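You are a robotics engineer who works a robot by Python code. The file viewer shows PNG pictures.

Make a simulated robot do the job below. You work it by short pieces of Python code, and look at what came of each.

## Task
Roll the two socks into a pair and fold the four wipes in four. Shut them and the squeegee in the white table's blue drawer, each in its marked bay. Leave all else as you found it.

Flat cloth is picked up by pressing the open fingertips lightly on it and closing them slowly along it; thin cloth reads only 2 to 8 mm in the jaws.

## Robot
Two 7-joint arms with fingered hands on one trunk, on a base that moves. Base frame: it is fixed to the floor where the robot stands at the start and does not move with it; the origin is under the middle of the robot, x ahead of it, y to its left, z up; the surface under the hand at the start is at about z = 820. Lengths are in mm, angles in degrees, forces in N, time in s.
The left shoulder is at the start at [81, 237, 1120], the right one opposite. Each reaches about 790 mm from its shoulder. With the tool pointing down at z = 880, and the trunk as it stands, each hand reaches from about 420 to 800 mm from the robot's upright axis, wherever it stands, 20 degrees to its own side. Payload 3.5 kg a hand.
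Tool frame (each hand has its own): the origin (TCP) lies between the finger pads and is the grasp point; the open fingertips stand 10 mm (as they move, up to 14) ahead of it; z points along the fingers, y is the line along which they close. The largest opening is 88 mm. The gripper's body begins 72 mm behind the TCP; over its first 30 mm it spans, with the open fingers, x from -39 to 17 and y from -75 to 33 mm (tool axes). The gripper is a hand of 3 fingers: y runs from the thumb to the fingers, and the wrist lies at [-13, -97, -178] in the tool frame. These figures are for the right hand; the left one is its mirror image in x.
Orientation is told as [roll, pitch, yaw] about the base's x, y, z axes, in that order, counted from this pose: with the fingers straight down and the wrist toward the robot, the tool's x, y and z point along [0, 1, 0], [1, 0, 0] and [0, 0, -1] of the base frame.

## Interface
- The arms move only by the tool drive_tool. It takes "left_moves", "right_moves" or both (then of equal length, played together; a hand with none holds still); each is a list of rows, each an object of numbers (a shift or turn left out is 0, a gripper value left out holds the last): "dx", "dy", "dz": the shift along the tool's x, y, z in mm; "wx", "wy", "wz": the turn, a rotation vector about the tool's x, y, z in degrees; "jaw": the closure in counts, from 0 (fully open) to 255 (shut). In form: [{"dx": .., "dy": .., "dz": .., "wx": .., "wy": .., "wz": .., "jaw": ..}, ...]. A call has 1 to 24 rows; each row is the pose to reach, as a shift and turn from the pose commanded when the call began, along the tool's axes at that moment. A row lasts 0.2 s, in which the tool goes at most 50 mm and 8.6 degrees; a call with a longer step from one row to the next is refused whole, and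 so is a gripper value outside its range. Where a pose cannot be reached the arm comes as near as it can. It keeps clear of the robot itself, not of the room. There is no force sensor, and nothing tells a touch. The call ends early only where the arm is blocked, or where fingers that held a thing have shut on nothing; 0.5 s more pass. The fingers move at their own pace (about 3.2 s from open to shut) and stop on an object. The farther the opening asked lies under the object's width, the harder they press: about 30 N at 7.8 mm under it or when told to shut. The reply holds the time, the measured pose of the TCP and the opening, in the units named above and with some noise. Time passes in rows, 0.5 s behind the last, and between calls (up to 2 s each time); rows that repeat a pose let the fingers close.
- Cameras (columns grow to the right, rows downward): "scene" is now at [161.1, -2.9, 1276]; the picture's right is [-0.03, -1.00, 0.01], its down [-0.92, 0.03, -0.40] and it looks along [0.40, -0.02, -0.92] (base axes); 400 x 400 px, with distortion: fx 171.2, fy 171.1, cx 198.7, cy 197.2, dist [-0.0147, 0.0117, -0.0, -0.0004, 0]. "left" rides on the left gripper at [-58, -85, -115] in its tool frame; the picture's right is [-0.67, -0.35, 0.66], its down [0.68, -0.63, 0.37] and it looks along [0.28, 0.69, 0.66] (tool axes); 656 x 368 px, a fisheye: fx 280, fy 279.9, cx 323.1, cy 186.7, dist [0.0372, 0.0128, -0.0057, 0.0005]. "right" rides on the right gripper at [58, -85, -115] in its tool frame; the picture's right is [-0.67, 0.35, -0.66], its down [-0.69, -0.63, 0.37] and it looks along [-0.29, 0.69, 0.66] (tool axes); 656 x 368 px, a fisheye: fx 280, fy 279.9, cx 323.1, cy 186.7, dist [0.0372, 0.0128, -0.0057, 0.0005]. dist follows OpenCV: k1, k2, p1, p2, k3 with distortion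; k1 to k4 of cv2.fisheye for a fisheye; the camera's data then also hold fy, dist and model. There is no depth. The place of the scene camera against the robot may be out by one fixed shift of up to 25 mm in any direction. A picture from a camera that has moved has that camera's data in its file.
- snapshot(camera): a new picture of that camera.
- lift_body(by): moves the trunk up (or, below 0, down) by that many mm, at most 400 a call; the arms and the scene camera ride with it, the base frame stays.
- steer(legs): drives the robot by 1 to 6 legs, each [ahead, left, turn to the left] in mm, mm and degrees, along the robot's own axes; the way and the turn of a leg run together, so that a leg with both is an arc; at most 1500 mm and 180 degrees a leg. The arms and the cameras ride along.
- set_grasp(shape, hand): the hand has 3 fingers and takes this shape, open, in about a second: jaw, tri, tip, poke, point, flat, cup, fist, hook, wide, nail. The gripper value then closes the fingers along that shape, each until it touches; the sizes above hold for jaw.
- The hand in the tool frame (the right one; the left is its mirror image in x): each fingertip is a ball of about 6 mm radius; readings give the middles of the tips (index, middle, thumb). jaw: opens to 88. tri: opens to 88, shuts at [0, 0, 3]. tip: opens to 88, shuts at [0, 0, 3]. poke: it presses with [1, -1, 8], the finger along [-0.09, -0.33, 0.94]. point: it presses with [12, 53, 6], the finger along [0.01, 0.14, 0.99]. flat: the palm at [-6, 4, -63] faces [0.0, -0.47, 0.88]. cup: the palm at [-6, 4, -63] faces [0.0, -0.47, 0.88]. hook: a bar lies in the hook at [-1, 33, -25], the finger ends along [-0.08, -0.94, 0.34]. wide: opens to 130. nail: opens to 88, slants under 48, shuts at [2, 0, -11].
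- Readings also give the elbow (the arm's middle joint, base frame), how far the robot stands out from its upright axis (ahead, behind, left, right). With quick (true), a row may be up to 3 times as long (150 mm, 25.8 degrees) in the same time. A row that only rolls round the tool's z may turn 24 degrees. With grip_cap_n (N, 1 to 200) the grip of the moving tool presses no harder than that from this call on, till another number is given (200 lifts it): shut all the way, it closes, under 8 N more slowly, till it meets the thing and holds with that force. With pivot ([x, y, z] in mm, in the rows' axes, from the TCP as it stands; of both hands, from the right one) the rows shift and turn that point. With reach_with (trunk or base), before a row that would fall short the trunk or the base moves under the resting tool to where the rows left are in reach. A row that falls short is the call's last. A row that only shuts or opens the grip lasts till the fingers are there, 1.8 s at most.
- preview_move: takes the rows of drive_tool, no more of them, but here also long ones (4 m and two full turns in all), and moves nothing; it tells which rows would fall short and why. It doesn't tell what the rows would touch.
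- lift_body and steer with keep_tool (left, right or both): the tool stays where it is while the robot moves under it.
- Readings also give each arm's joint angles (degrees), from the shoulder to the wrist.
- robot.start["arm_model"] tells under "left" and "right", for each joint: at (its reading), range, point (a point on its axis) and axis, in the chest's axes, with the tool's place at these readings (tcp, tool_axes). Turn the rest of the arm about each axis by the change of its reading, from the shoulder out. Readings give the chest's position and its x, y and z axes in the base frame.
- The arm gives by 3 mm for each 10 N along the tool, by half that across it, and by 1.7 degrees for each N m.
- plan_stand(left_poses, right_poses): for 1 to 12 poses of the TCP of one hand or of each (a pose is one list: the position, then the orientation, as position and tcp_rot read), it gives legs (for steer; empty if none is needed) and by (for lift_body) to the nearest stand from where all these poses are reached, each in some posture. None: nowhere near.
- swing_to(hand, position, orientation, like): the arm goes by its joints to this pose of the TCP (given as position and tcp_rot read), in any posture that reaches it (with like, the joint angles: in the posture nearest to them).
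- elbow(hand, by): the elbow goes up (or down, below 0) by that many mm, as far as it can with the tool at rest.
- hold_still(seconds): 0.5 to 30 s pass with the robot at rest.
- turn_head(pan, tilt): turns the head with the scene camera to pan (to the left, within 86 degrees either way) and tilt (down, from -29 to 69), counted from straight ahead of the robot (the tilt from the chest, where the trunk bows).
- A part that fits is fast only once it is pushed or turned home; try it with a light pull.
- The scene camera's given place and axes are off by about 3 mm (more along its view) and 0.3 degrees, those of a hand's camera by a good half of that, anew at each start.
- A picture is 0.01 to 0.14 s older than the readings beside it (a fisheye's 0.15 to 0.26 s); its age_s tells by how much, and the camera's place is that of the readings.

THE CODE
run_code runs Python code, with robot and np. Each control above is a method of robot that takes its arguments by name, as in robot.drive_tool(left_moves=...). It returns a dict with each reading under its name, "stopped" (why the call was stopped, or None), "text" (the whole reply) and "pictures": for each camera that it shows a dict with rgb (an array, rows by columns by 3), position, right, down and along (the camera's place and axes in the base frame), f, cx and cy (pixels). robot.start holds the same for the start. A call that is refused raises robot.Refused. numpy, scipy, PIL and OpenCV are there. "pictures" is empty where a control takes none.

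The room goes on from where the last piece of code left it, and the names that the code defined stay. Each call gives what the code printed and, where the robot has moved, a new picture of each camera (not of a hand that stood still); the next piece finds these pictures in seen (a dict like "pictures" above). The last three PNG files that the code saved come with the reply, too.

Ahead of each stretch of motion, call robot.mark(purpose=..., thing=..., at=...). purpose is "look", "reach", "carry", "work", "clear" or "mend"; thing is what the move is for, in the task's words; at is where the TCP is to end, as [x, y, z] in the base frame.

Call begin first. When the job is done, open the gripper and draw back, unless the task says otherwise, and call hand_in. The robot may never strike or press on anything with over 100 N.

Request:
begin()

```text
The code runs in /workdir/runs/start0.
time_s: 0.0
left_position: [520.4, 207.4, 890.8]
left_tcp_rot: [-0.1, 0.0, -0.1]
left_finger_gap: 87.8
left_shape: jaw
left_fingertips: [[-5.0, 48.9, 2.5], [9.3, 49.8, 3.4], [-0.6, -49.8, 0.8]]
left_joint angles: [62.7, 67.0, -54.1, 120.3, 72.6, -90.2, 95.4]
left_elbow: [272.0, 467.0, 1071.0]
right_position: [491.3, -268.6, 867.5]
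right_tcp_rot: [0.1, 0.2, 0.0]
right_finger_gap: 87.6
right_shape: jaw
right_fingertips: [[4.8, 48.9, 1.2], [-8.9, 50.0, 3.0], [0.0, -50.3, 1.0]]
right_joint angles: [51.6, 78.3, -50.4, 124.8, -156.7, 78.1, -135.3]
right_elbow: [216.0, -506.0, 1084.0]
trunk travel left (down, up): [-197.0, 257.0]
robot x, y, heading: [1.3, -1.1, 0.3]
stands out: [580.0, 230.0, 530.0, 570.0]
chest position: [26.3, -0.2, 1118.8]
chest axes: [[0.9841, 0.0, -0.1776], [0.0, 1.0, 0.0002], [0.1776, -0.0002, 0.9841]]
head pan, tilt: [-1.8, 56.2]
at 0 s; pictures: scene, right, left
```

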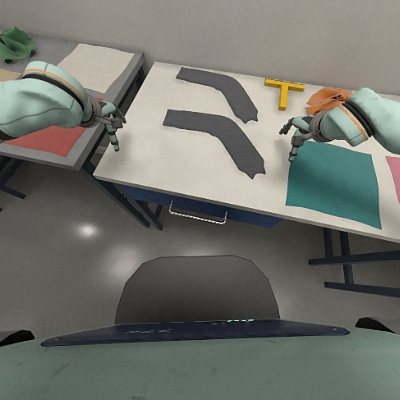

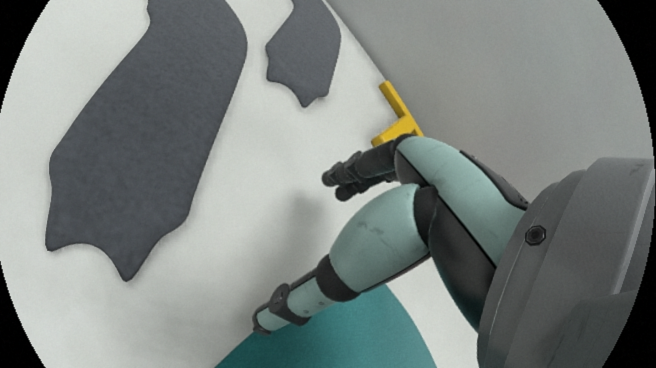

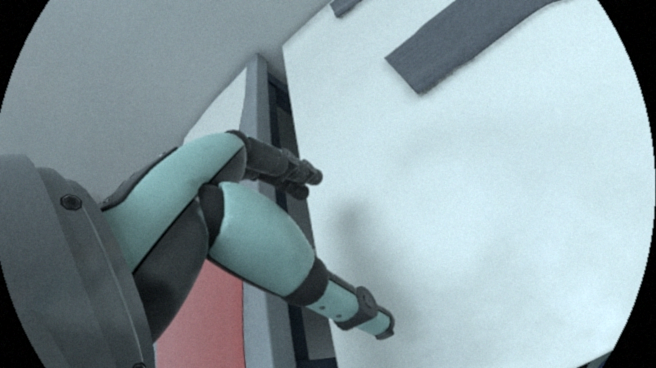

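```python
import cv2, json
from PIL import Image
print(robot.start.keys())
for k,v in robot.start.items():
    if k not in('pictures','text'):
        print(k, v)
for k,p in robot.start['pictures'].items():
    print(k,{a:b for a,b in p.items() if a!='rgb'})
im=robot.start['pictures']['scene']['rgb']
Image.fromarray(im).resize((1200,1200),Image.LANCZOS).save('s0.png')
print([m for m in dir(robot) if not m.startswith('_')])
```

```text
dict_keys(['stopped', 'text', 'time_s', 'left_position', 'left_tcp_rot', 'left_finger_gap', 'left_shape', 'left_fingertips', 'left_joint angles', 'left_elbow', 'right_position', 'right_tcp_rot', 'right_finger_gap', 'right_shape', 'right_fingertips', 'right_joint angles', 'right_elbow', 'trunk travel left (down, up)', 'robot x, y, heading', 'stands out', 'chest position', 'chest axes', 'head pan, tilt', 'pictures', 'arm_model'])
stopped None
time_s 0.0
left_position [520.4, 207.4, 890.8]
left_tcp_rot [-0.1, 0.0, -0.1]
left_finger_gap 87.8
left_shape jaw
left_fingertips [[-5.0, 48.9, 2.5], [9.3, 49.8, 3.4], [-0.6, -49.8, 0.8]]
left_joint angles [62.7, 67.0, -54.1, 120.3, 72.6, -90.2, 95.4]
left_elbow [272.0, 467.0, 1071.0]
right_position [491.3, -268.6, 867.5]
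right_tcp_rot [0.1, 0.2, 0.0]
right_finger_gap 87.6
right_shape jaw
right_fingertips [[4.8, 48.9, 1.2], [-8.9, 50.0, 3.0], [0.0, -50.3, 1.0]]
right_joint angles [51.6, 78.3, -50.4, 124.8, -156.7, 78.1, -135.3]
right_elbow [216.0, -506.0, 1084.0]
trunk travel left (down, up) [-197.0, 257.0]
robot x, y, heading [1.3, -1.1, 0.3]
stands out [580.0, 230.0, 530.0, 570.0]
chest position [26.3, -0.2, 1118.8]
chest axes [[0.9841, 0.0, -0.1776], [0.0, 1.0, 0.0002], [0.1776, -0.0002, 0.9841]]
head pan, tilt [-1.8, 56.2]
arm_model {'left': {'at': [62.69, 67.05, -54.05, 120.27, 72.6, -90.16, 95.4], 'range': [[-66.0, 170.0], [-23.0, 147.0], [-147.0, 147.0], [2.0, 144.0], [-164.0, 164.0], [-164.0, 164.0], [-172.0, 172.0]], 'point': [[36.2, 173.3, 0.7], [53.9, 237.5, 11.0], [105.6, 311.3, 6.1], [250.1, 467.3, -3.3], [314.6, 396.7, 4.9], [395.9, 221.1, 23.0], [436.4, 220.9, -14.2]], 'axis': [[0.0009, -0.9554, -0.2953], [0.456, -0.2624, 0.8504], [-0.5731, -0.8177, 0.0549], [0.0306, -0.0884, -0.9956], [-0.4185, 0.9035, -0.0931], [-0.9514, 0.0824, -0.2967], [-0.7364, 0.0031, 0.6765]], 'slides': [False, False, False, False, False, False, False], 'tcp': [523.4, 207.8, -134.3], 'tool_axes': [[0.0018, 1.0, -0.0027], [0.9835, -0.0013, 0.181], [0.181, -0.003, -0.9835]]}, 'right': {'at': [51.62, 78.28, -50.41, 124.84, -156.73, 78.05, -135.29], 'range': [[-66.0, 170.0], [-23.0, 147.0], [-147.0, 147.0], [2.0, 144.0], [-164.0, 164.0], [-164.0, 164.0], [-172.0, 172.0]], 'point': [[36.2, -172.8, 0.8], [51.8, -237.9, 8.0], [86.0, -321.5, 5.6], [192.6, -505.5, -0.8], [266.5, -444.3, -2.8], [371.9, -281.0, -4.6], [412.3, -281.0, -42.0]], 'axis': [[-0.001, -0.9553, 0.2957], [-0.6184, -0.2318, -0.7509], [0.379, -0.925, -0.0266], [0.0378, -0.0132, 0.9992], [0.5424, 0.8401, -0.0094], [-0.046, 0.6163, -0.7862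], [0.7345, 0.0007, -0.6786]], 'slides': [False, False, False, False, False, False, False], 'tcp': [498.9, -268.2, -162.3], 'tool_axes': [[0.0001, 1.0, 0.0011], [0.984, -0.0003, 0.1782], [0.1782, 0.0011, -0.984]]}}
scene {'position': array([ 161.1,   -2.9, 1276. ]), 'right': array([-0.0304, -0.9995,  0.0053]), 'down': array([-0.9162,  0.0257, -0.3998]), 'along': array([ 0.3995, -0.017 , -0.9166]), 'f': 171.2, 'cx': 198.7, 'cy': 197.2, 'fy': 171.1, 'dist': array([-0.0147,  0.0117, -0.    , -0.0004,  0.    ]), 'model': 'radial', 'age_s': 0.034}
right {'position': array([ 406.2, -210.4,  983.1]), 'right': array([ 0.3486, -0.6714,  0.654 ]), 'down': array([-0.6311, -0.684 , -0.3659]), 'along': array([ 0.693 , -0.2852, -0.6622]), 'f': 280.0, 'cx': 323.1, 'cy': 186.7, 'fy': 279.9, 'dist': array([ 0.0372,  0.0128, -0.0057,  0.0005]), 'model': 'fisheye', 'age_s': 0.187}
left {'position': array([ 435.3,  150.5, 1006.4]), 'right': array([-0.3493, -0.6707, -0.6543]), 'down': array([-0.6274,  0.6861, -0.3683]), 'along': array([ 0.6959,  0.2819, -0.6604]), 'f': 280.0, 'cx': 323.1, 'cy': 186.7, 'fy': 279.9, 'dist': array([ 0.0372,  0.0128, -0.0057,  0.0005]), 'model': 'fisheye', 'age_s': 0.17}
['Refused', 'start']
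at 0 s; pictures: s0.png
```

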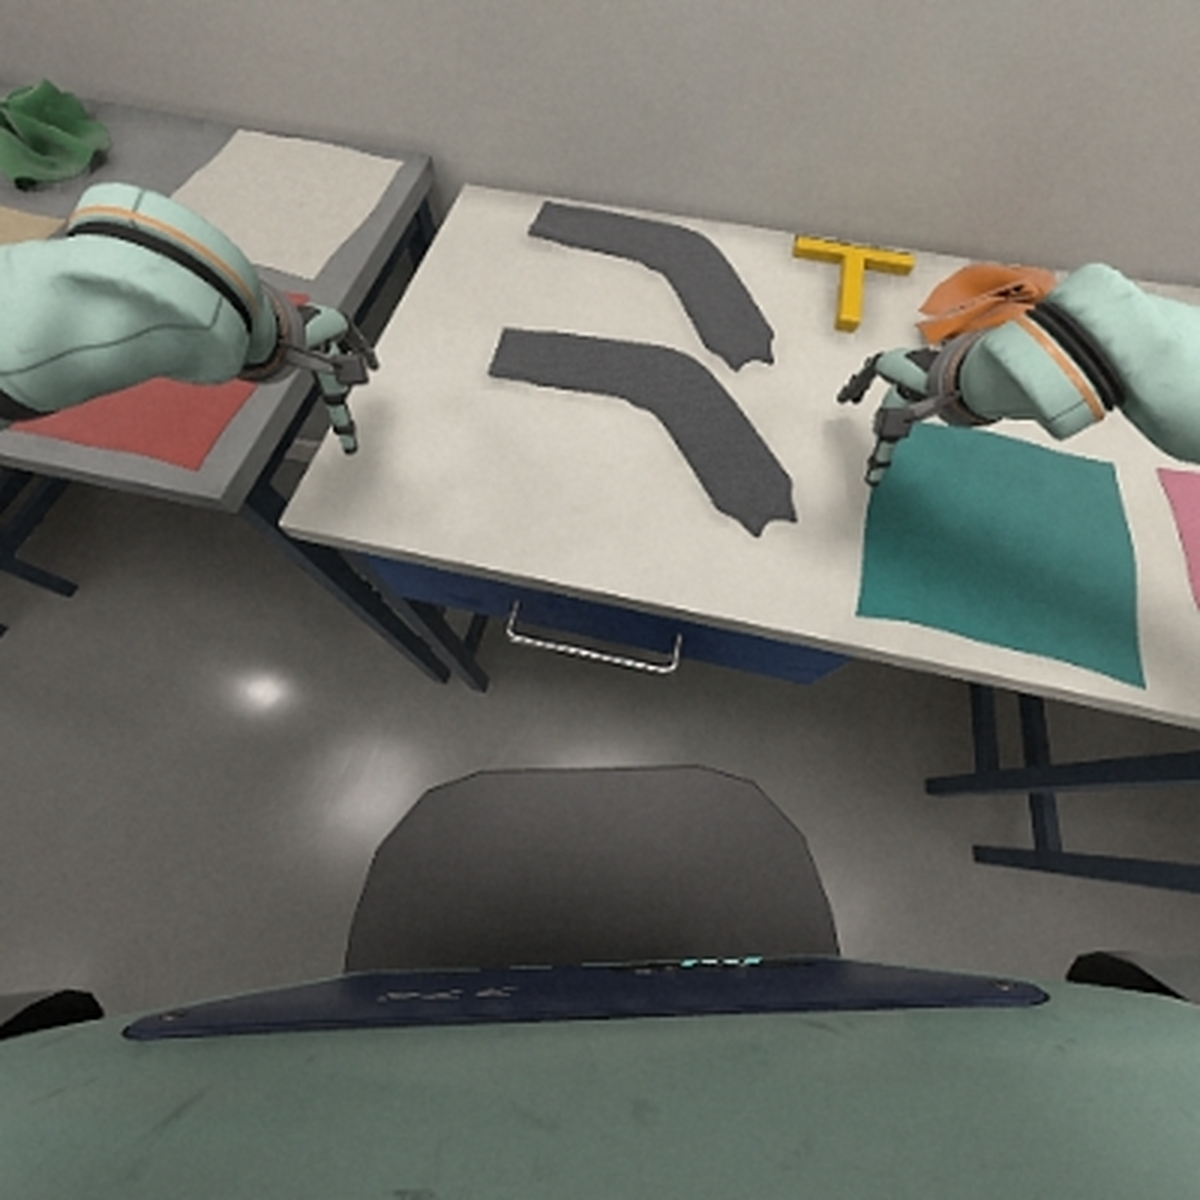

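```python
def save(p,name,scale=3,crop=None):
    im=Image.fromarray(p['rgb'])
    if crop: im=im.crop(crop)
    im.resize((int(im.width*scale),int(im.height*scale)),Image.LANCZOS).save(name)
P={}
P['start']=robot.start['pictures']
robot.mark(purpose="look",thing="wipes and tables",at=[491,-269,868])
r=robot.turn_head(pan=-50,tilt=40)
print(r['text'])
P['R']=robot.snapshot(camera='scene')['pictures']['scene']
save(P['R'],'r.png')
r=robot.turn_head(pan=45,tilt=40)
P['L']=robot.snapshot(camera='scene')['pictures']['scene']
save(P['L'],'l.png')
```

```text
time_s: 1.6
left_position: [520.4, 207.2, 890.6]
left_tcp_rot: [-0.1, 0.0, -0.1]
left_finger_gap: 87.8
left_shape: jaw
left_fingertips: [[-5.0, 48.9, 2.5], [9.3, 49.8, 3.4], [-0.6, -49.8, 0.8]]
left_joint angles: [62.7, 67.0, -54.1, 120.2, 72.6, -90.2, 95.4]
left_elbow: [272.0, 467.0, 1071.0]
right_position: [491.4, -268.7, 867.3]
right_tcp_rot: [0.1, 0.2, 0.0]
right_finger_gap: 87.6
right_shape: jaw
right_fingertips: [[4.8, 48.9, 1.2], [-8.9, 50.0, 3.0], [0.0, -50.3, 1.0]]
right_joint angles: [51.6, 78.3, -50.4, 124.8, -156.6, 78.0, -135.3]
right_elbow: [216.0, -506.0, 1084.0]
trunk travel left (down, up): [-197.0, 257.0]
robot x, y, heading: [1.3, -1.1, 0.3]
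stands out: [580.0, 230.0, 530.0, 570.0]
chest position: [26.3, -0.3, 1118.8]
chest axes: [[0.9841, 0.0, -0.1777], [0.0, 1.0, 0.0003], [0.1777, -0.0002, 0.9841]]
head pan, tilt: [-50.0, 40.1]
at 4 s; pictures: scene, r.png, l.png
```

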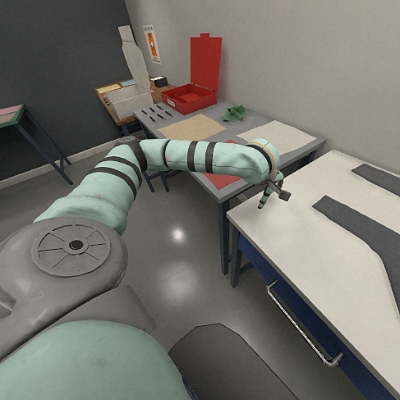

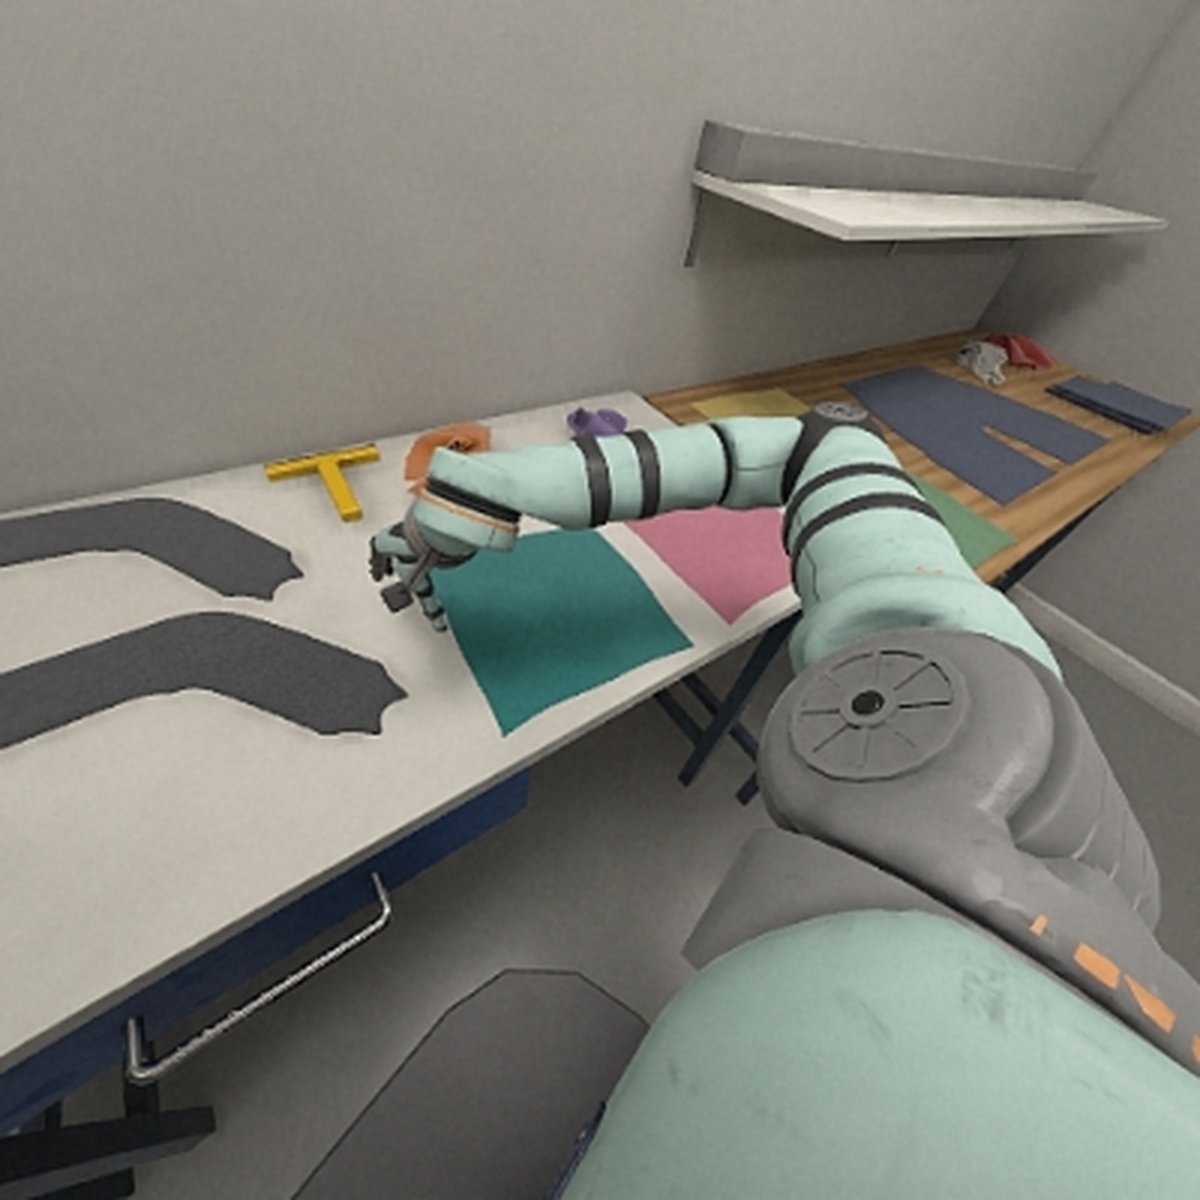

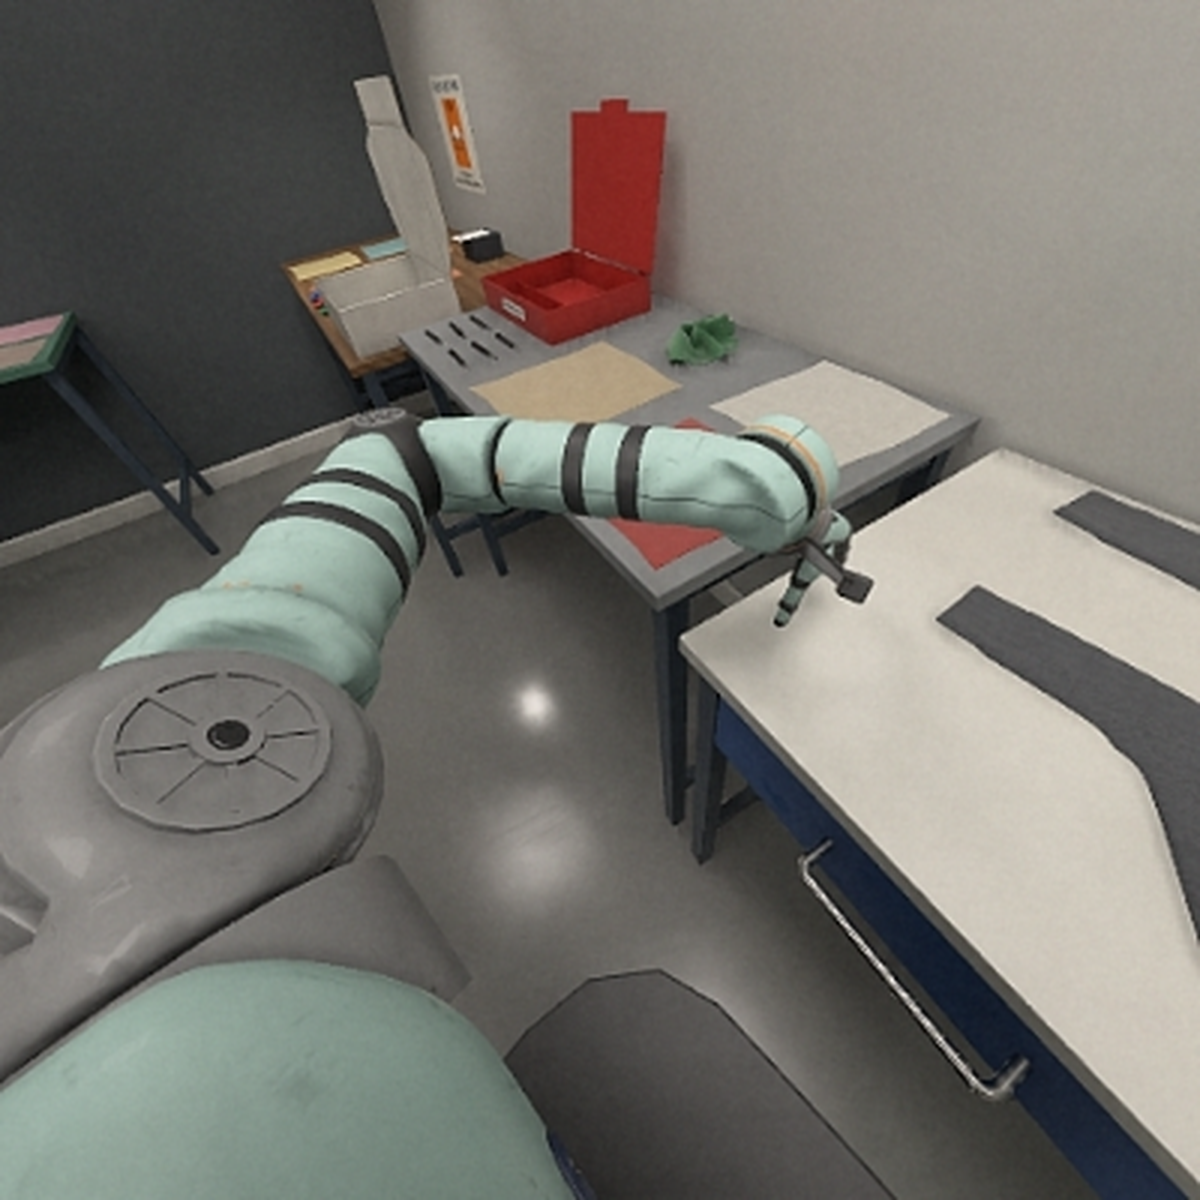

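```python
import numpy as np, cv2
from PIL import Image, ImageDraw
from scipy.spatial.transform import Rotation as Rot
def camR(p): return np.stack([p['right'],p['down'],p['along']])  # world->cam
def proj(p,X):
    X=np.asarray(X,float); sh=X.shape[:-1]
    Xc=(X.reshape(-1,3)-p['position'])@camR(p).T
    d=p['dist']
    if p['model']=='fisheye':
        r=np.hypot(Xc[:,0],Xc[:,1]); th=np.arctan2(r,Xc[:,2])
        thd=th*(1+d[0]*th**2+d[1]*th**4+d[2]*th**6+d[3]*th**8)
        s=thd/np.maximum(r,1e-9); x=Xc[:,0]*s; y=Xc[:,1]*s
        bad=th>1.5
    else:
        z=np.maximum(Xc[:,2],1e-6); a=Xc[:,0]/z; b=Xc[:,1]/z; r2=a*a+b*b
        k=1+d[0]*r2+d[1]*r2**2+d[4]*r2**3
        x=a*k+2*d[2]*a*b+d[3]*(r2+2*a*a); y=b*k+d[2]*(r2+2*b*b)+2*d[3]*a*b
        bad=(Xc[:,2]<1)|(r2>4)
    uv=np.stack([x*p['f']+p['cx'],y*p['fy']+p['cy']],1)
    uv[bad]=-1e4
    return uv.reshape(sh+(2,))
def ray(p,u,v):
    K=np.array([[p['f'],0,p['cx']],[0,p['fy'],p['cy']],[0,0,1]])
    if p['model']=='fisheye':
        x=(u-p['cx'])/p['f']; y=(v-p['cy'])/p['fy']; thd=np.hypot(x,y); d=p['dist']; th=thd
        for _ in range(20):
            f=th*(1+d[0]*th**2+d[1]*th**4+d[2]*th**6+d[3]*th**8)-thd
            df=1+3*d[0]*th**2+5*d[1]*th**4+7*d[2]*th**6+9*d[3]*th**8
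            th-=f/df
        c=np.array([np.sin(th)*x/max(thd,1e-9),np.sin(th)*y/max(thd,1e-9),np.cos(th)])
    else:
        q=cv2.undistortPoints(np.array([[[u,v]]],float),K,np.array(p['dist'],float))[0,0]
        c=np.array([q[0],q[1],1.]); c/=np.linalg.norm(c)
    return camR(p).T@c
def hit(p,u,v,z=820):
    d=ray(p,u,v); t=(z-p['position'][2])/d[2]; return p['position']+t*d
def tri(obs):
    A=np.zeros((3,3)); b=np.zeros(3)
    for p,u,v in obs:
        d=ray(p,u,v); M=np.eye(3)-np.outer(d,d); A+=M; b+=M@p['position']
    X=np.linalg.solve(A,b)
    return X,[np.round(proj(p,X)-[u,v],1) for p,u,v in obs]
def ortho(p,x0,x1,y0,y1,z=820,s=1.0,name=None,grid=50,T=None,pts=None):
    # top view: up = +x, left = +y (in frame T if given)
    xs=np.arange(x1,x0,-1/s); ys=np.arange(y1,y0,-1/s)
    Y,X=np.meshgrid(ys,xs); W=np.stack([X,Y,np.full_like(X,z)],-1)
    if T is not None: W=T(W)
    uv=proj(p,W).astype(np.float32)
    out=cv2.remap(p['rgb'],uv[...,0],uv[...,1],cv2.INTER_CUBIC)
    if name:
        im=Image.fromarray(out); dr=ImageDraw.Draw(im,'RGBA')
        if grid:
            for x in range(int(np.ceil(x0/grid))*grid,int(x1)+1,grid):
                r=(x1-x)*s; dr.line([(0,r),(im.width,r)],fill=(255,255,0,60)); dr.text((2,r-11),str(x),fill=(255,0,0,255))
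            for y in range(int(np.ceil(y0/grid))*grid,int(y1)+1,grid):
                c=(y1-y)*s; dr.line([(c,0),(c,im.height)],fill=(255,255,0,60)); dr.text((c+2,2),str(y),fill=(255,0,0,255))
        if pts is not None:
            for q in pts:
                c=(y1-q[1])*s; r=(x1-q[0])*s; dr.ellipse([c-3,r-3,c+3,r+3],outline=(255,0,255,255))
        im.save(name)
    return out
ortho(P['start']['scene'],100,1000,-900,500,s=1,name='o1.png');
ortho(P['R'],0,1000,-1300,200,s=1,name='o2.png');
```

```text
at 4 s; pictures: o1.png, o2.png
```

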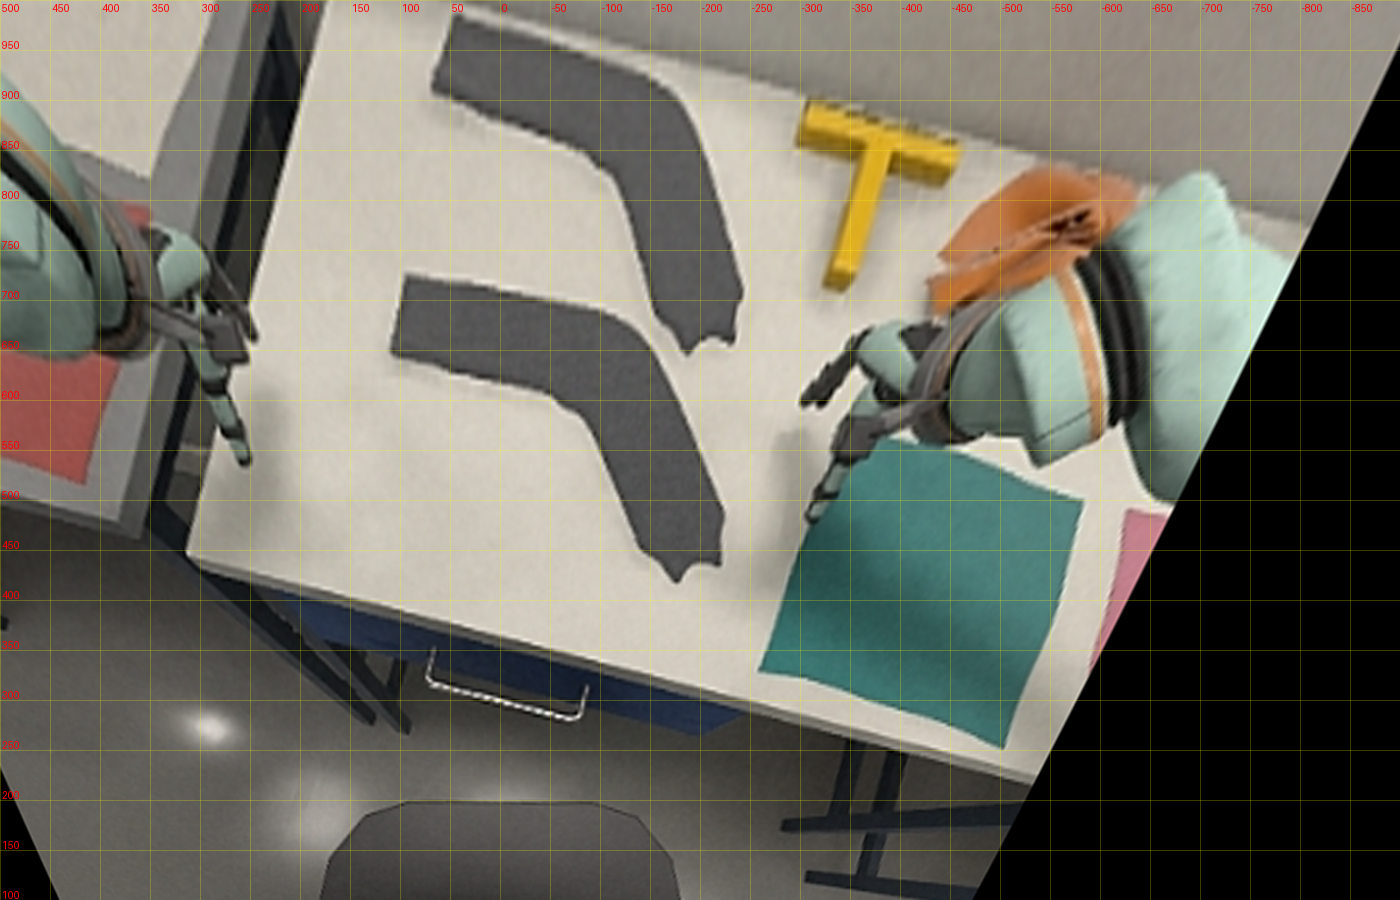

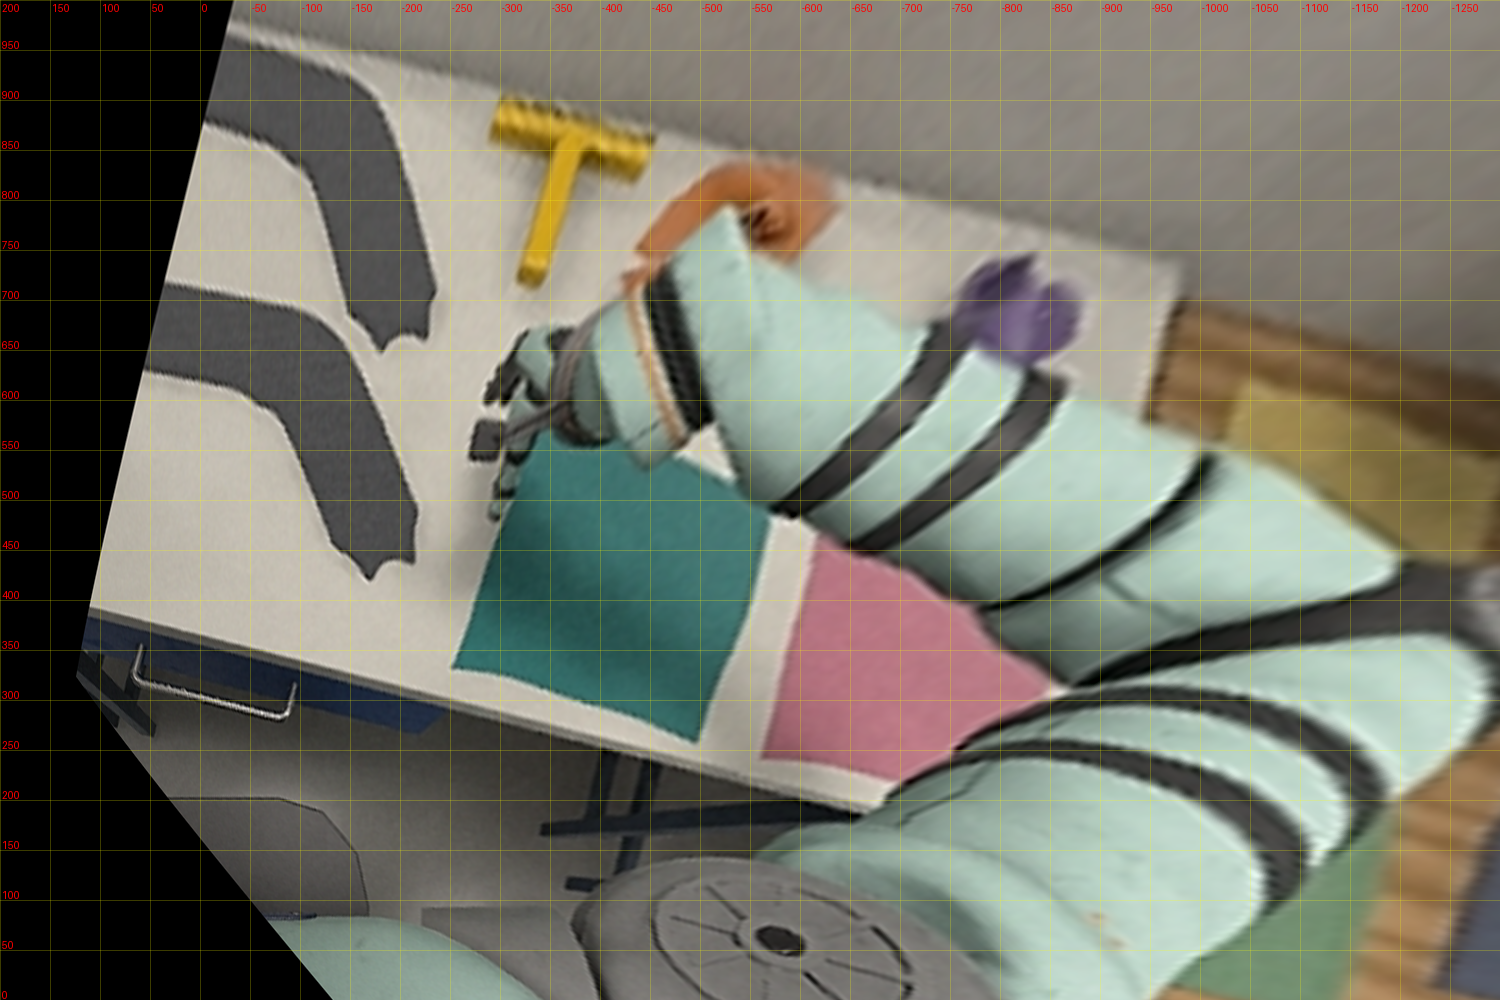

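```python
def zoom(p,box,scale,name,pts=None,step=10):
    im=Image.fromarray(p['rgb']).crop(box); im=im.resize((int(im.width*scale),int(im.height*scale)),Image.BICUBIC)
    dr=ImageDraw.Draw(im,'RGBA')
    if step:
        for u in range(int(np.ceil(box[0]/step))*step,box[2],step):
            c=(u-box[0]+.5)*scale; dr.line([(c,0),(c,im.height)],fill=(255,255,0,50)); dr.text((c+1,1),str(u),fill=(255,0,0,255))
        for v in range(int(np.ceil(box[1]/step))*step,box[3],step):
            c=(v-box[1]+.5)*scale; dr.line([(0,c),(im.width,c)],fill=(255,255,0,50)); dr.text((1,c+1),str(v),fill=(255,0,0,255))
    if pts is not None:
        for q in pts:
            c=(q[0]-box[0]+.5)*scale; r=(q[1]-box[1]+.5)*scale; dr.ellipse([c-4,r-4,c+4,r+4],outline=(255,0,255,255))
    im.save(name)
R0=np.array([[0,1,0],[1,0,0],[0,0,-1.]]).T
def Rtool(rpy): return Rot.from_euler('xyz',rpy,degrees=True).as_matrix()@R0
def tips(r,h):
    return np.array(r[h+'_position'])+np.array(r[h+'_fingertips'])@Rtool(r[h+'_tcp_rot']).T
s=P['start']['scene']
T=np.vstack([tips(robot.start,'left'),tips(robot.start,'right')]); print(T, proj(s,T))
zoom(s,(85,50,325,190),6,'a.png',proj(s,T))
zoom(P['start']['right'],(20,0,440,350),3,'b.png',proj(P['start']['right'],T[3:]),20)
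zoom(P['start']['left'],(240,0,600,350),3,'c.png',proj(P['start']['left'],T[:3]),20)
```

```text
[[ 569.29119128  202.31030536  888.30873045]
 [ 570.21614532  216.60712021  887.38377362]
 [ 470.59902622  206.88552292  890.00104842]
 [ 540.19554255 -263.79791292  866.13769381]
 [ 541.28916922 -277.49475046  864.30995695]
 [ 440.9968158  -268.59825467  866.67558738]] [[125.92392248 126.43101714]
 [121.33247472 126.5368288 ]
 [119.0207551  152.61181475]
 [277.9283401  136.23571578]
 [281.92362212 136.31435584]
 [287.11581285 162.65478923]]
at 4 s; pictures: a.png, b.png, c.png
```

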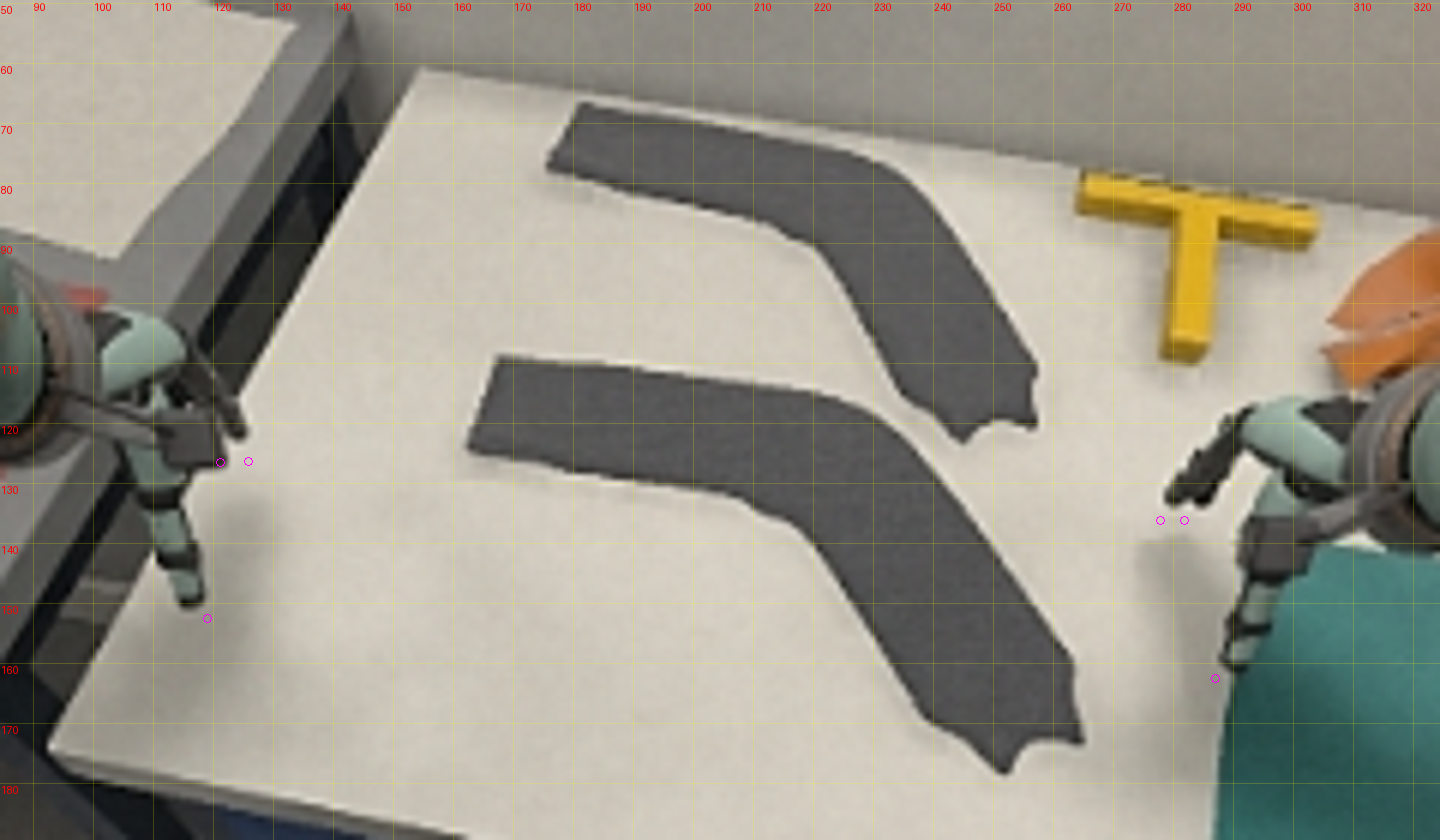

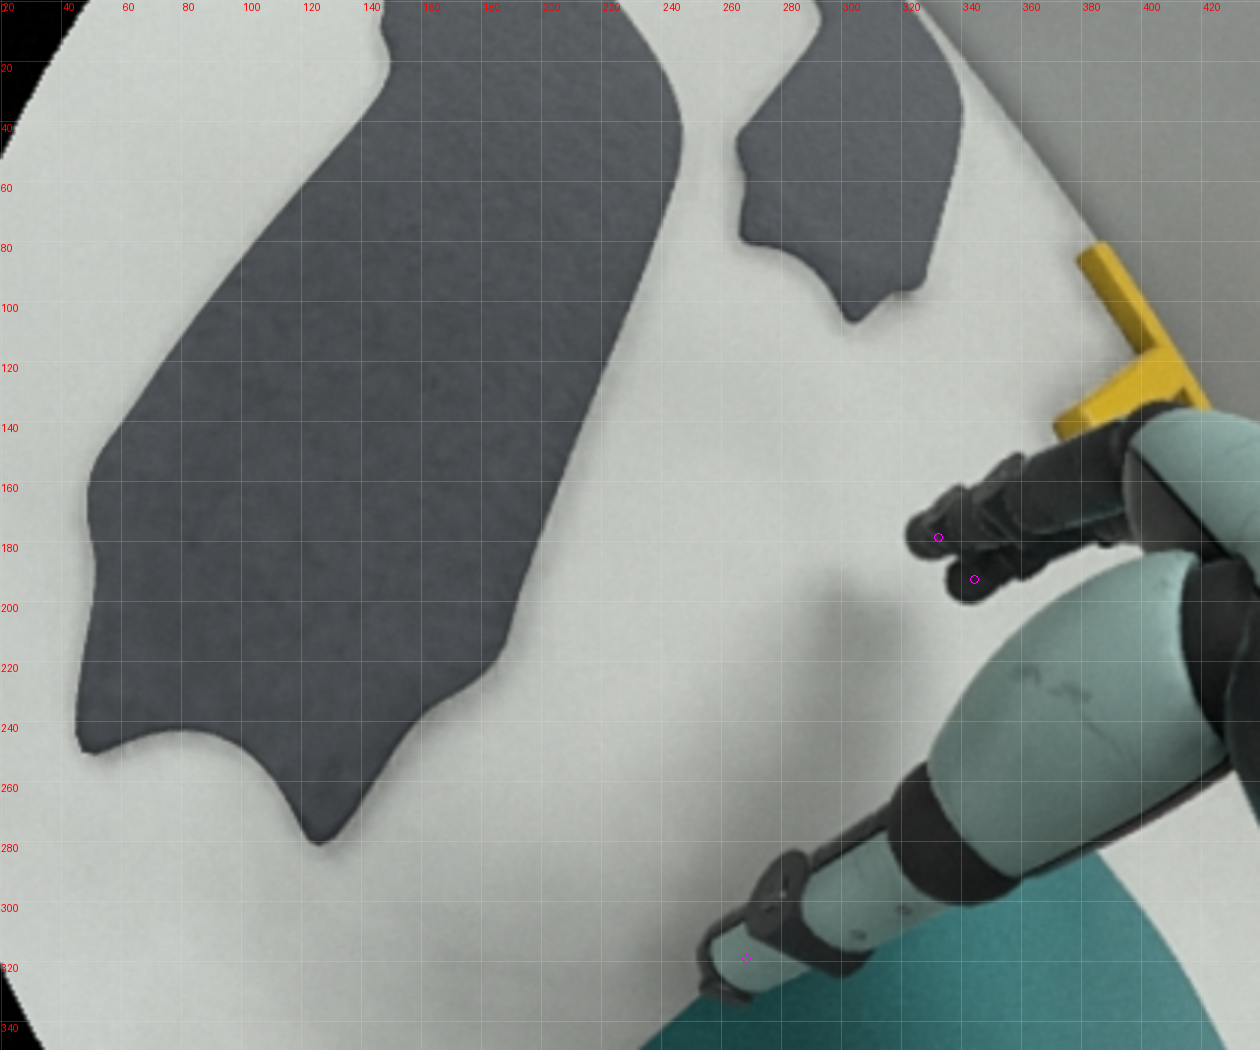

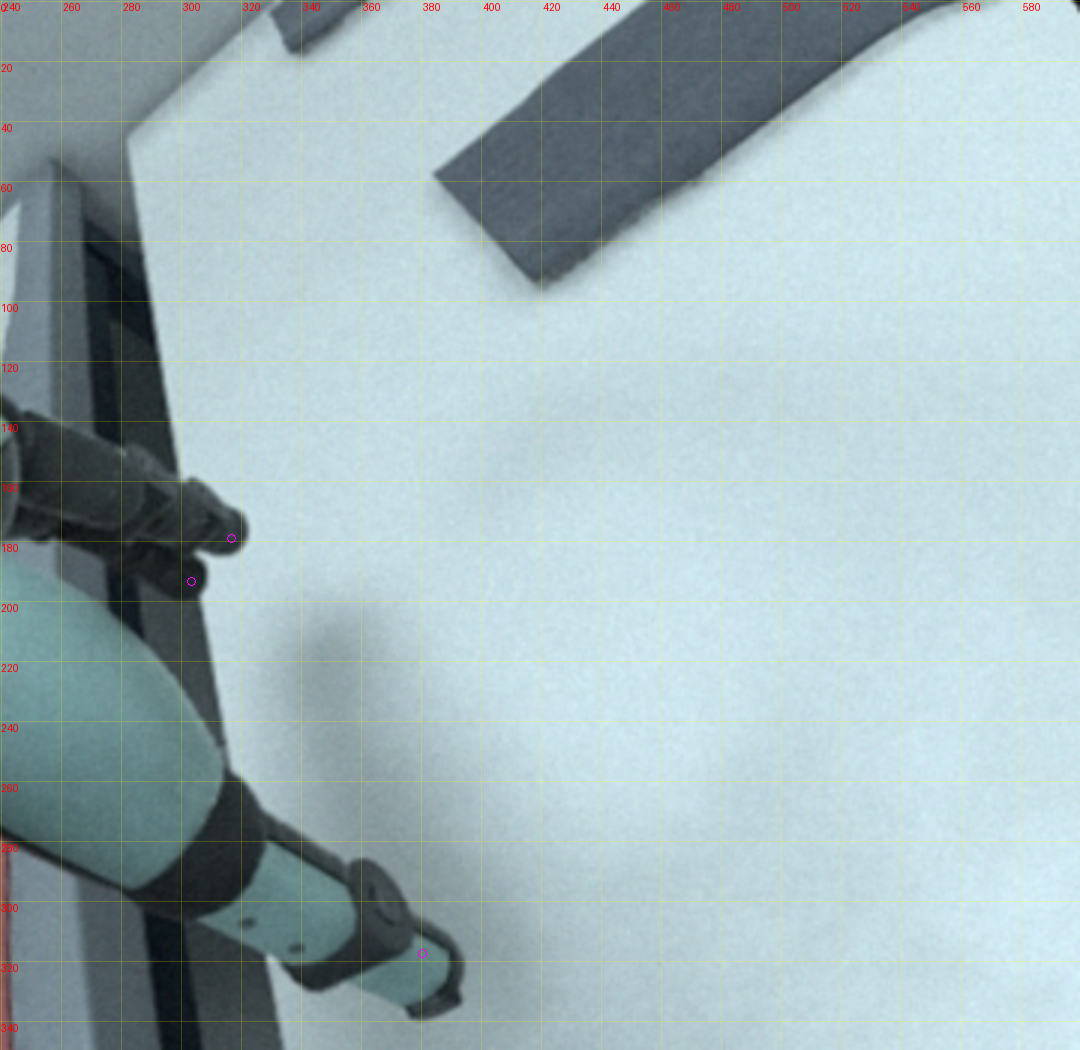

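```python
from scipy.optimize import least_squares
def z2p(box,scale,x,y): return (x/scale+box[0]-.5, y/scale+box[1]-.5)
A=lambda x,y:z2p((85,50),6,x,y); B=lambda x,y:z2p((20,0),3,x,y); C=lambda x,y:z2p((240,0),3,x,y)
sR=P['start']['right']; sL=P['start']['left']
pairs=[(A(1005,775),sR,B(82,752)),(A(1085,744),sR,B(318,845)),(A(963,444),sR,B(742,241)),(A(1037,429),sR,B(853,324)),
       (A(498,355),sL,C(433,174)),(A(467,448),sL,C(540,287)),(A(546,168),sL,C(292,54)),(A(420,67),sL,C(127,138))]
ft=[(T[0],A(238,431)),(T[2],A(190,596)),(T[3],A(1175,495)),(T[4],A(1203,497)),(T[5],A(1235,660))]
def shifted(p,d):
    q=dict(p); q['position']=p['position']+d; return q
def res(x):
    q=shifted(s,x[:3]); out=[]
    for a,h,b in pairs:
        X=hit(h,*b,z=x[3]); out+=list(proj(q,X)-a)
    for X,a in ft: out+=list(proj(q,X)-a)
    return np.array(out)
o=least_squares(res,[0,0,0,822]); print(o.x, np.round(o.fun,1))
for a,h,b in pairs: print(tri([(shifted(s,o.x[:3]),*a),(h,*b)]))
```

```text
[ 3.87457502e-01 -4.12772078e-01 -1.73263185e+01  8.27553501e+02] [ 0.7 -0.5 -0.2 -0.3  0.6  1.  -0.1  0.7  0.2 -0.5  0.1  1.1  0.7 -0.9
 -0.  -0.8 -0.7  0.6 -0.  -0.2 -0.1  0.2 -0.6 -0.1 -0.4 -0.4]
(array([ 405.33099847, -168.71631208,  824.09431958]), [array([0. , 0.1]), array([ 0.1, -0.4])])
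(array([ 420.82087674, -209.45976282,  826.57699915]), [array([-0.2, -0.1]), array([0.2, 1.1])])
(array([ 620.93401971, -177.9471245 ,  823.88704192]), [array([-0.2,  0.4]), array([ 1.1, -0.5])])
(array([ 629.23503813, -221.10204775,  826.43109157]), [array([-0.2,  0.3]), array([ 1. , -0.3])])
(array([694.59517488,  89.02501217, 829.60339691]), [array([-0.1, -0.2]), array([0.5, 0.2])])
(array([618.04170901, 102.81695881, 829.2700554 ]), [array([-0. ,  0.5]), array([-1.2, -1.4])])
(array([863.02065874,  64.52921235, 832.80308535]), [array([-0.1, -0.1]), array([ 0.3, -0. ])])
(array([979.90351953, 156.03075447, 830.71058562]), [array([-0.2, -0.1]), array([ 0.4, -0.2])])
at 4 s; pictures: none, as the robot has not moved
```

```python
SH=np.array([0.,0.,-18.]); ZT=824.
def sc(p): return shifted(p,SH) if p['model']!='fisheye' else p
s=sc(P['start']['scene']); sr=sc(P['R']); sl=sc(P['L'])
c_fl=hit(s,*A(47,748),z=ZT); c_bl=hit(s,*A(420,67),z=ZT); e2=hit(s,1200/3-.5,722/3-.5,z=ZT)
c_br=hit(sr,629/3-.5,390/3-.5,z=ZT)
print(c_fl,c_bl,e2,c_br)
for a,b in((c_fl,c_bl),(c_fl,e2),(c_bl,c_br)):
    d=b-a; print(np.linalg.norm(d),np.degrees(np.arctan2(d[1],d[0])))
TYAW=-15.0; TO=np.array([c_fl[0],c_fl[1],0.])
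def RT(): return Rot.from_euler('z',TYAW,degrees=True).as_matrix()
def W(q): return np.asarray(q,float)@RT().T+TO      # table -> world
def Tb(X): return (np.asarray(X,float)-TO)@RT()     # world -> table
def top(p,x0,x1,y0,y1,z=None,s=1.,name='t.png',grid=50,pts=None): return ortho(sc(p),x0,x1,y0,y1,ZT if z is None else z,s,name,grid,W,pts)
top(P['start']['scene'],-150,650,-950,100,s=1.3,name='a.png');
top(P['R'],-150,650,-1400,-300,s=1.3,name='b.png');
print(Tb([0,0,0]))
```

```text
[432.87348246 299.11566618 824.        ] [990.2799411  157.82110114 824.        ] [ 218.77262853 -510.10540778  824.        ] [ 711.05901479 -938.81713889  824.        ]
575.0357504045386 -14.224056534726598
837.065064494611 -104.8195504106453
1131.627038902832 -104.28485655087796
[-340.70684513 -400.95944839    0.        ]
at 4 s; pictures: a.png, b.png
```

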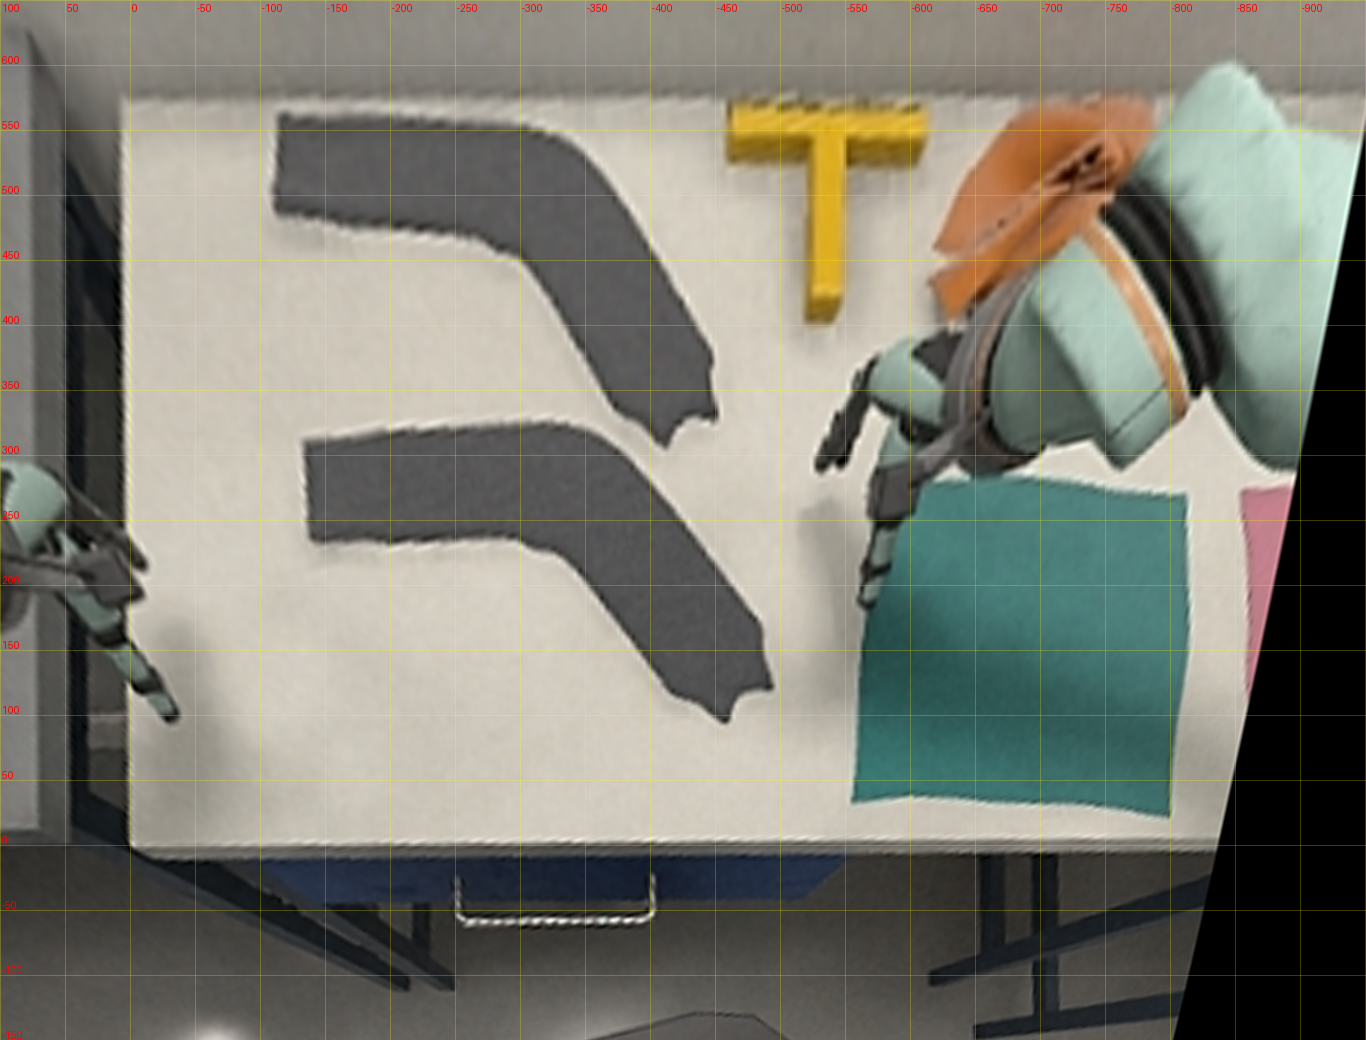

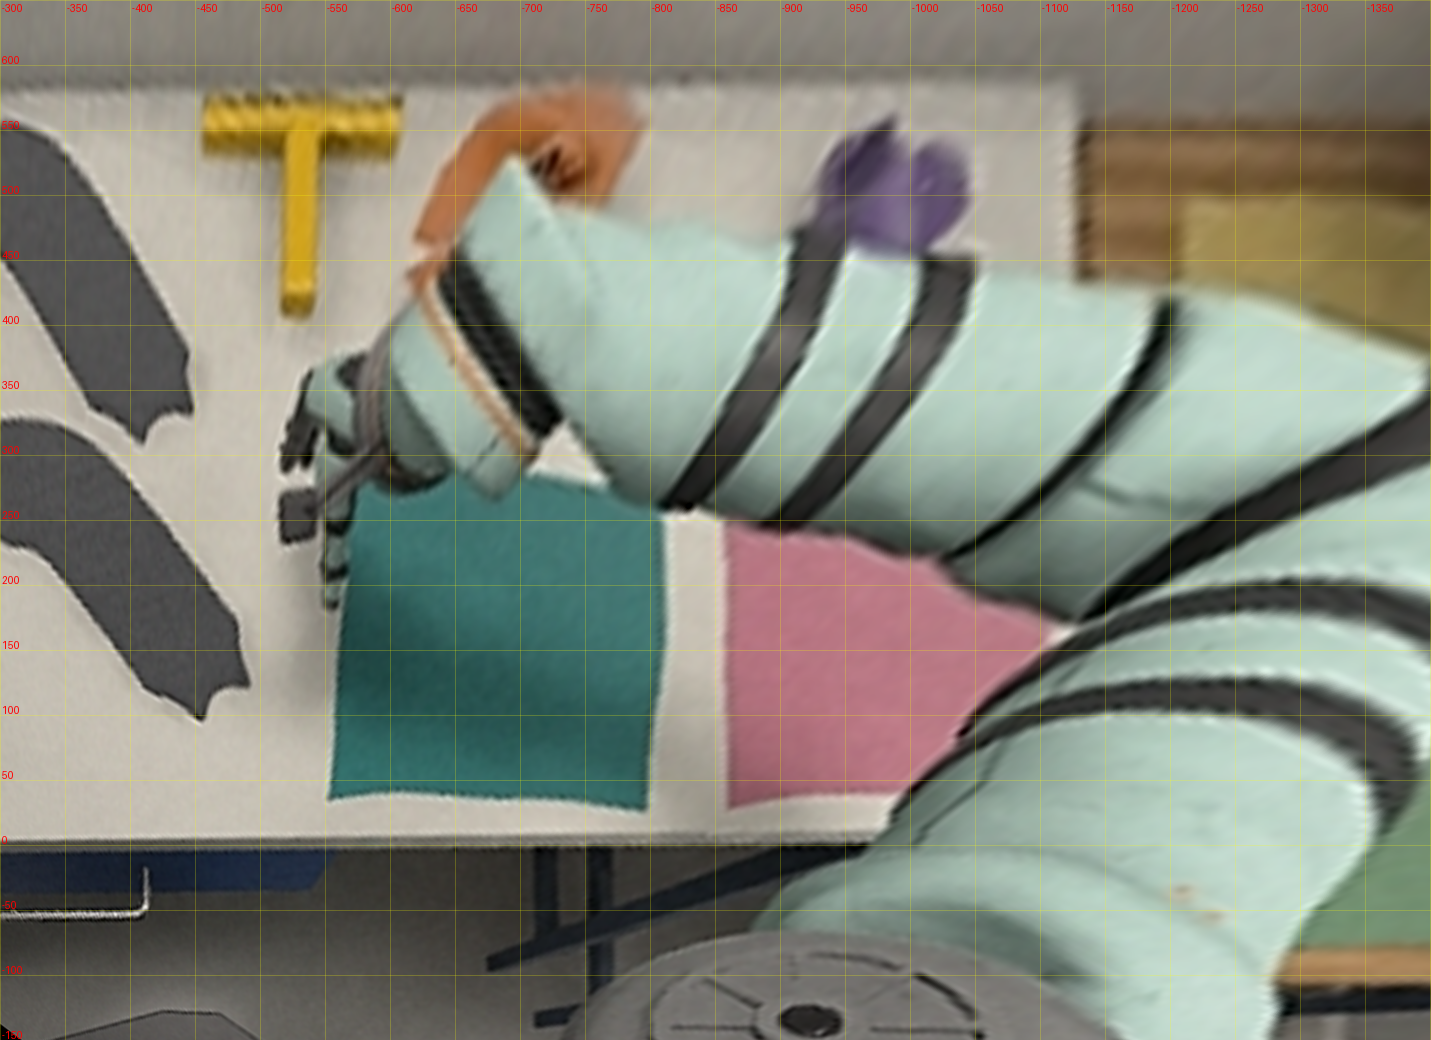

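```python
TYAW=-14.6
def pose6(q,yaw=0,pitch=0,roll=0):
    Rm=RT()@Rot.from_euler('xyz',[roll,pitch,yaw],degrees=True).as_matrix()
    return list(np.round(W(q),1))+list(np.round(Rot.from_matrix(Rm).as_euler('xyz',degrees=True),1))
L=[pose6([522,-140,835],0),pose6([522,-140,960],0),pose6([272,-160,835],0),pose6([272,-160,960],0)]
Rr=[pose6([365,-400,835],30),pose6([365,-400,960],30),pose6([150,-440,835],40),pose6([150,-440,960],40)]
L=[[float(v) for v in p] for p in L]; Rr=[[float(v) for v in p] for p in Rr]
r=robot.plan_stand(left_poses=L,right_poses=Rr); print(r['text'])
print({k:v for k,v in r.items() if k!='text'})
```

```text
legs: [[150.0, 75.0, 0.0], [0.0, 0.0, -30.0]]
by: -100.0
{'stopped': None, 'legs': [[150.0, 75.0, 0.0], [0.0, 0.0, -30.0]], 'by': -100.0, 'pictures': {}}
at 4 s; pictures: scene
```

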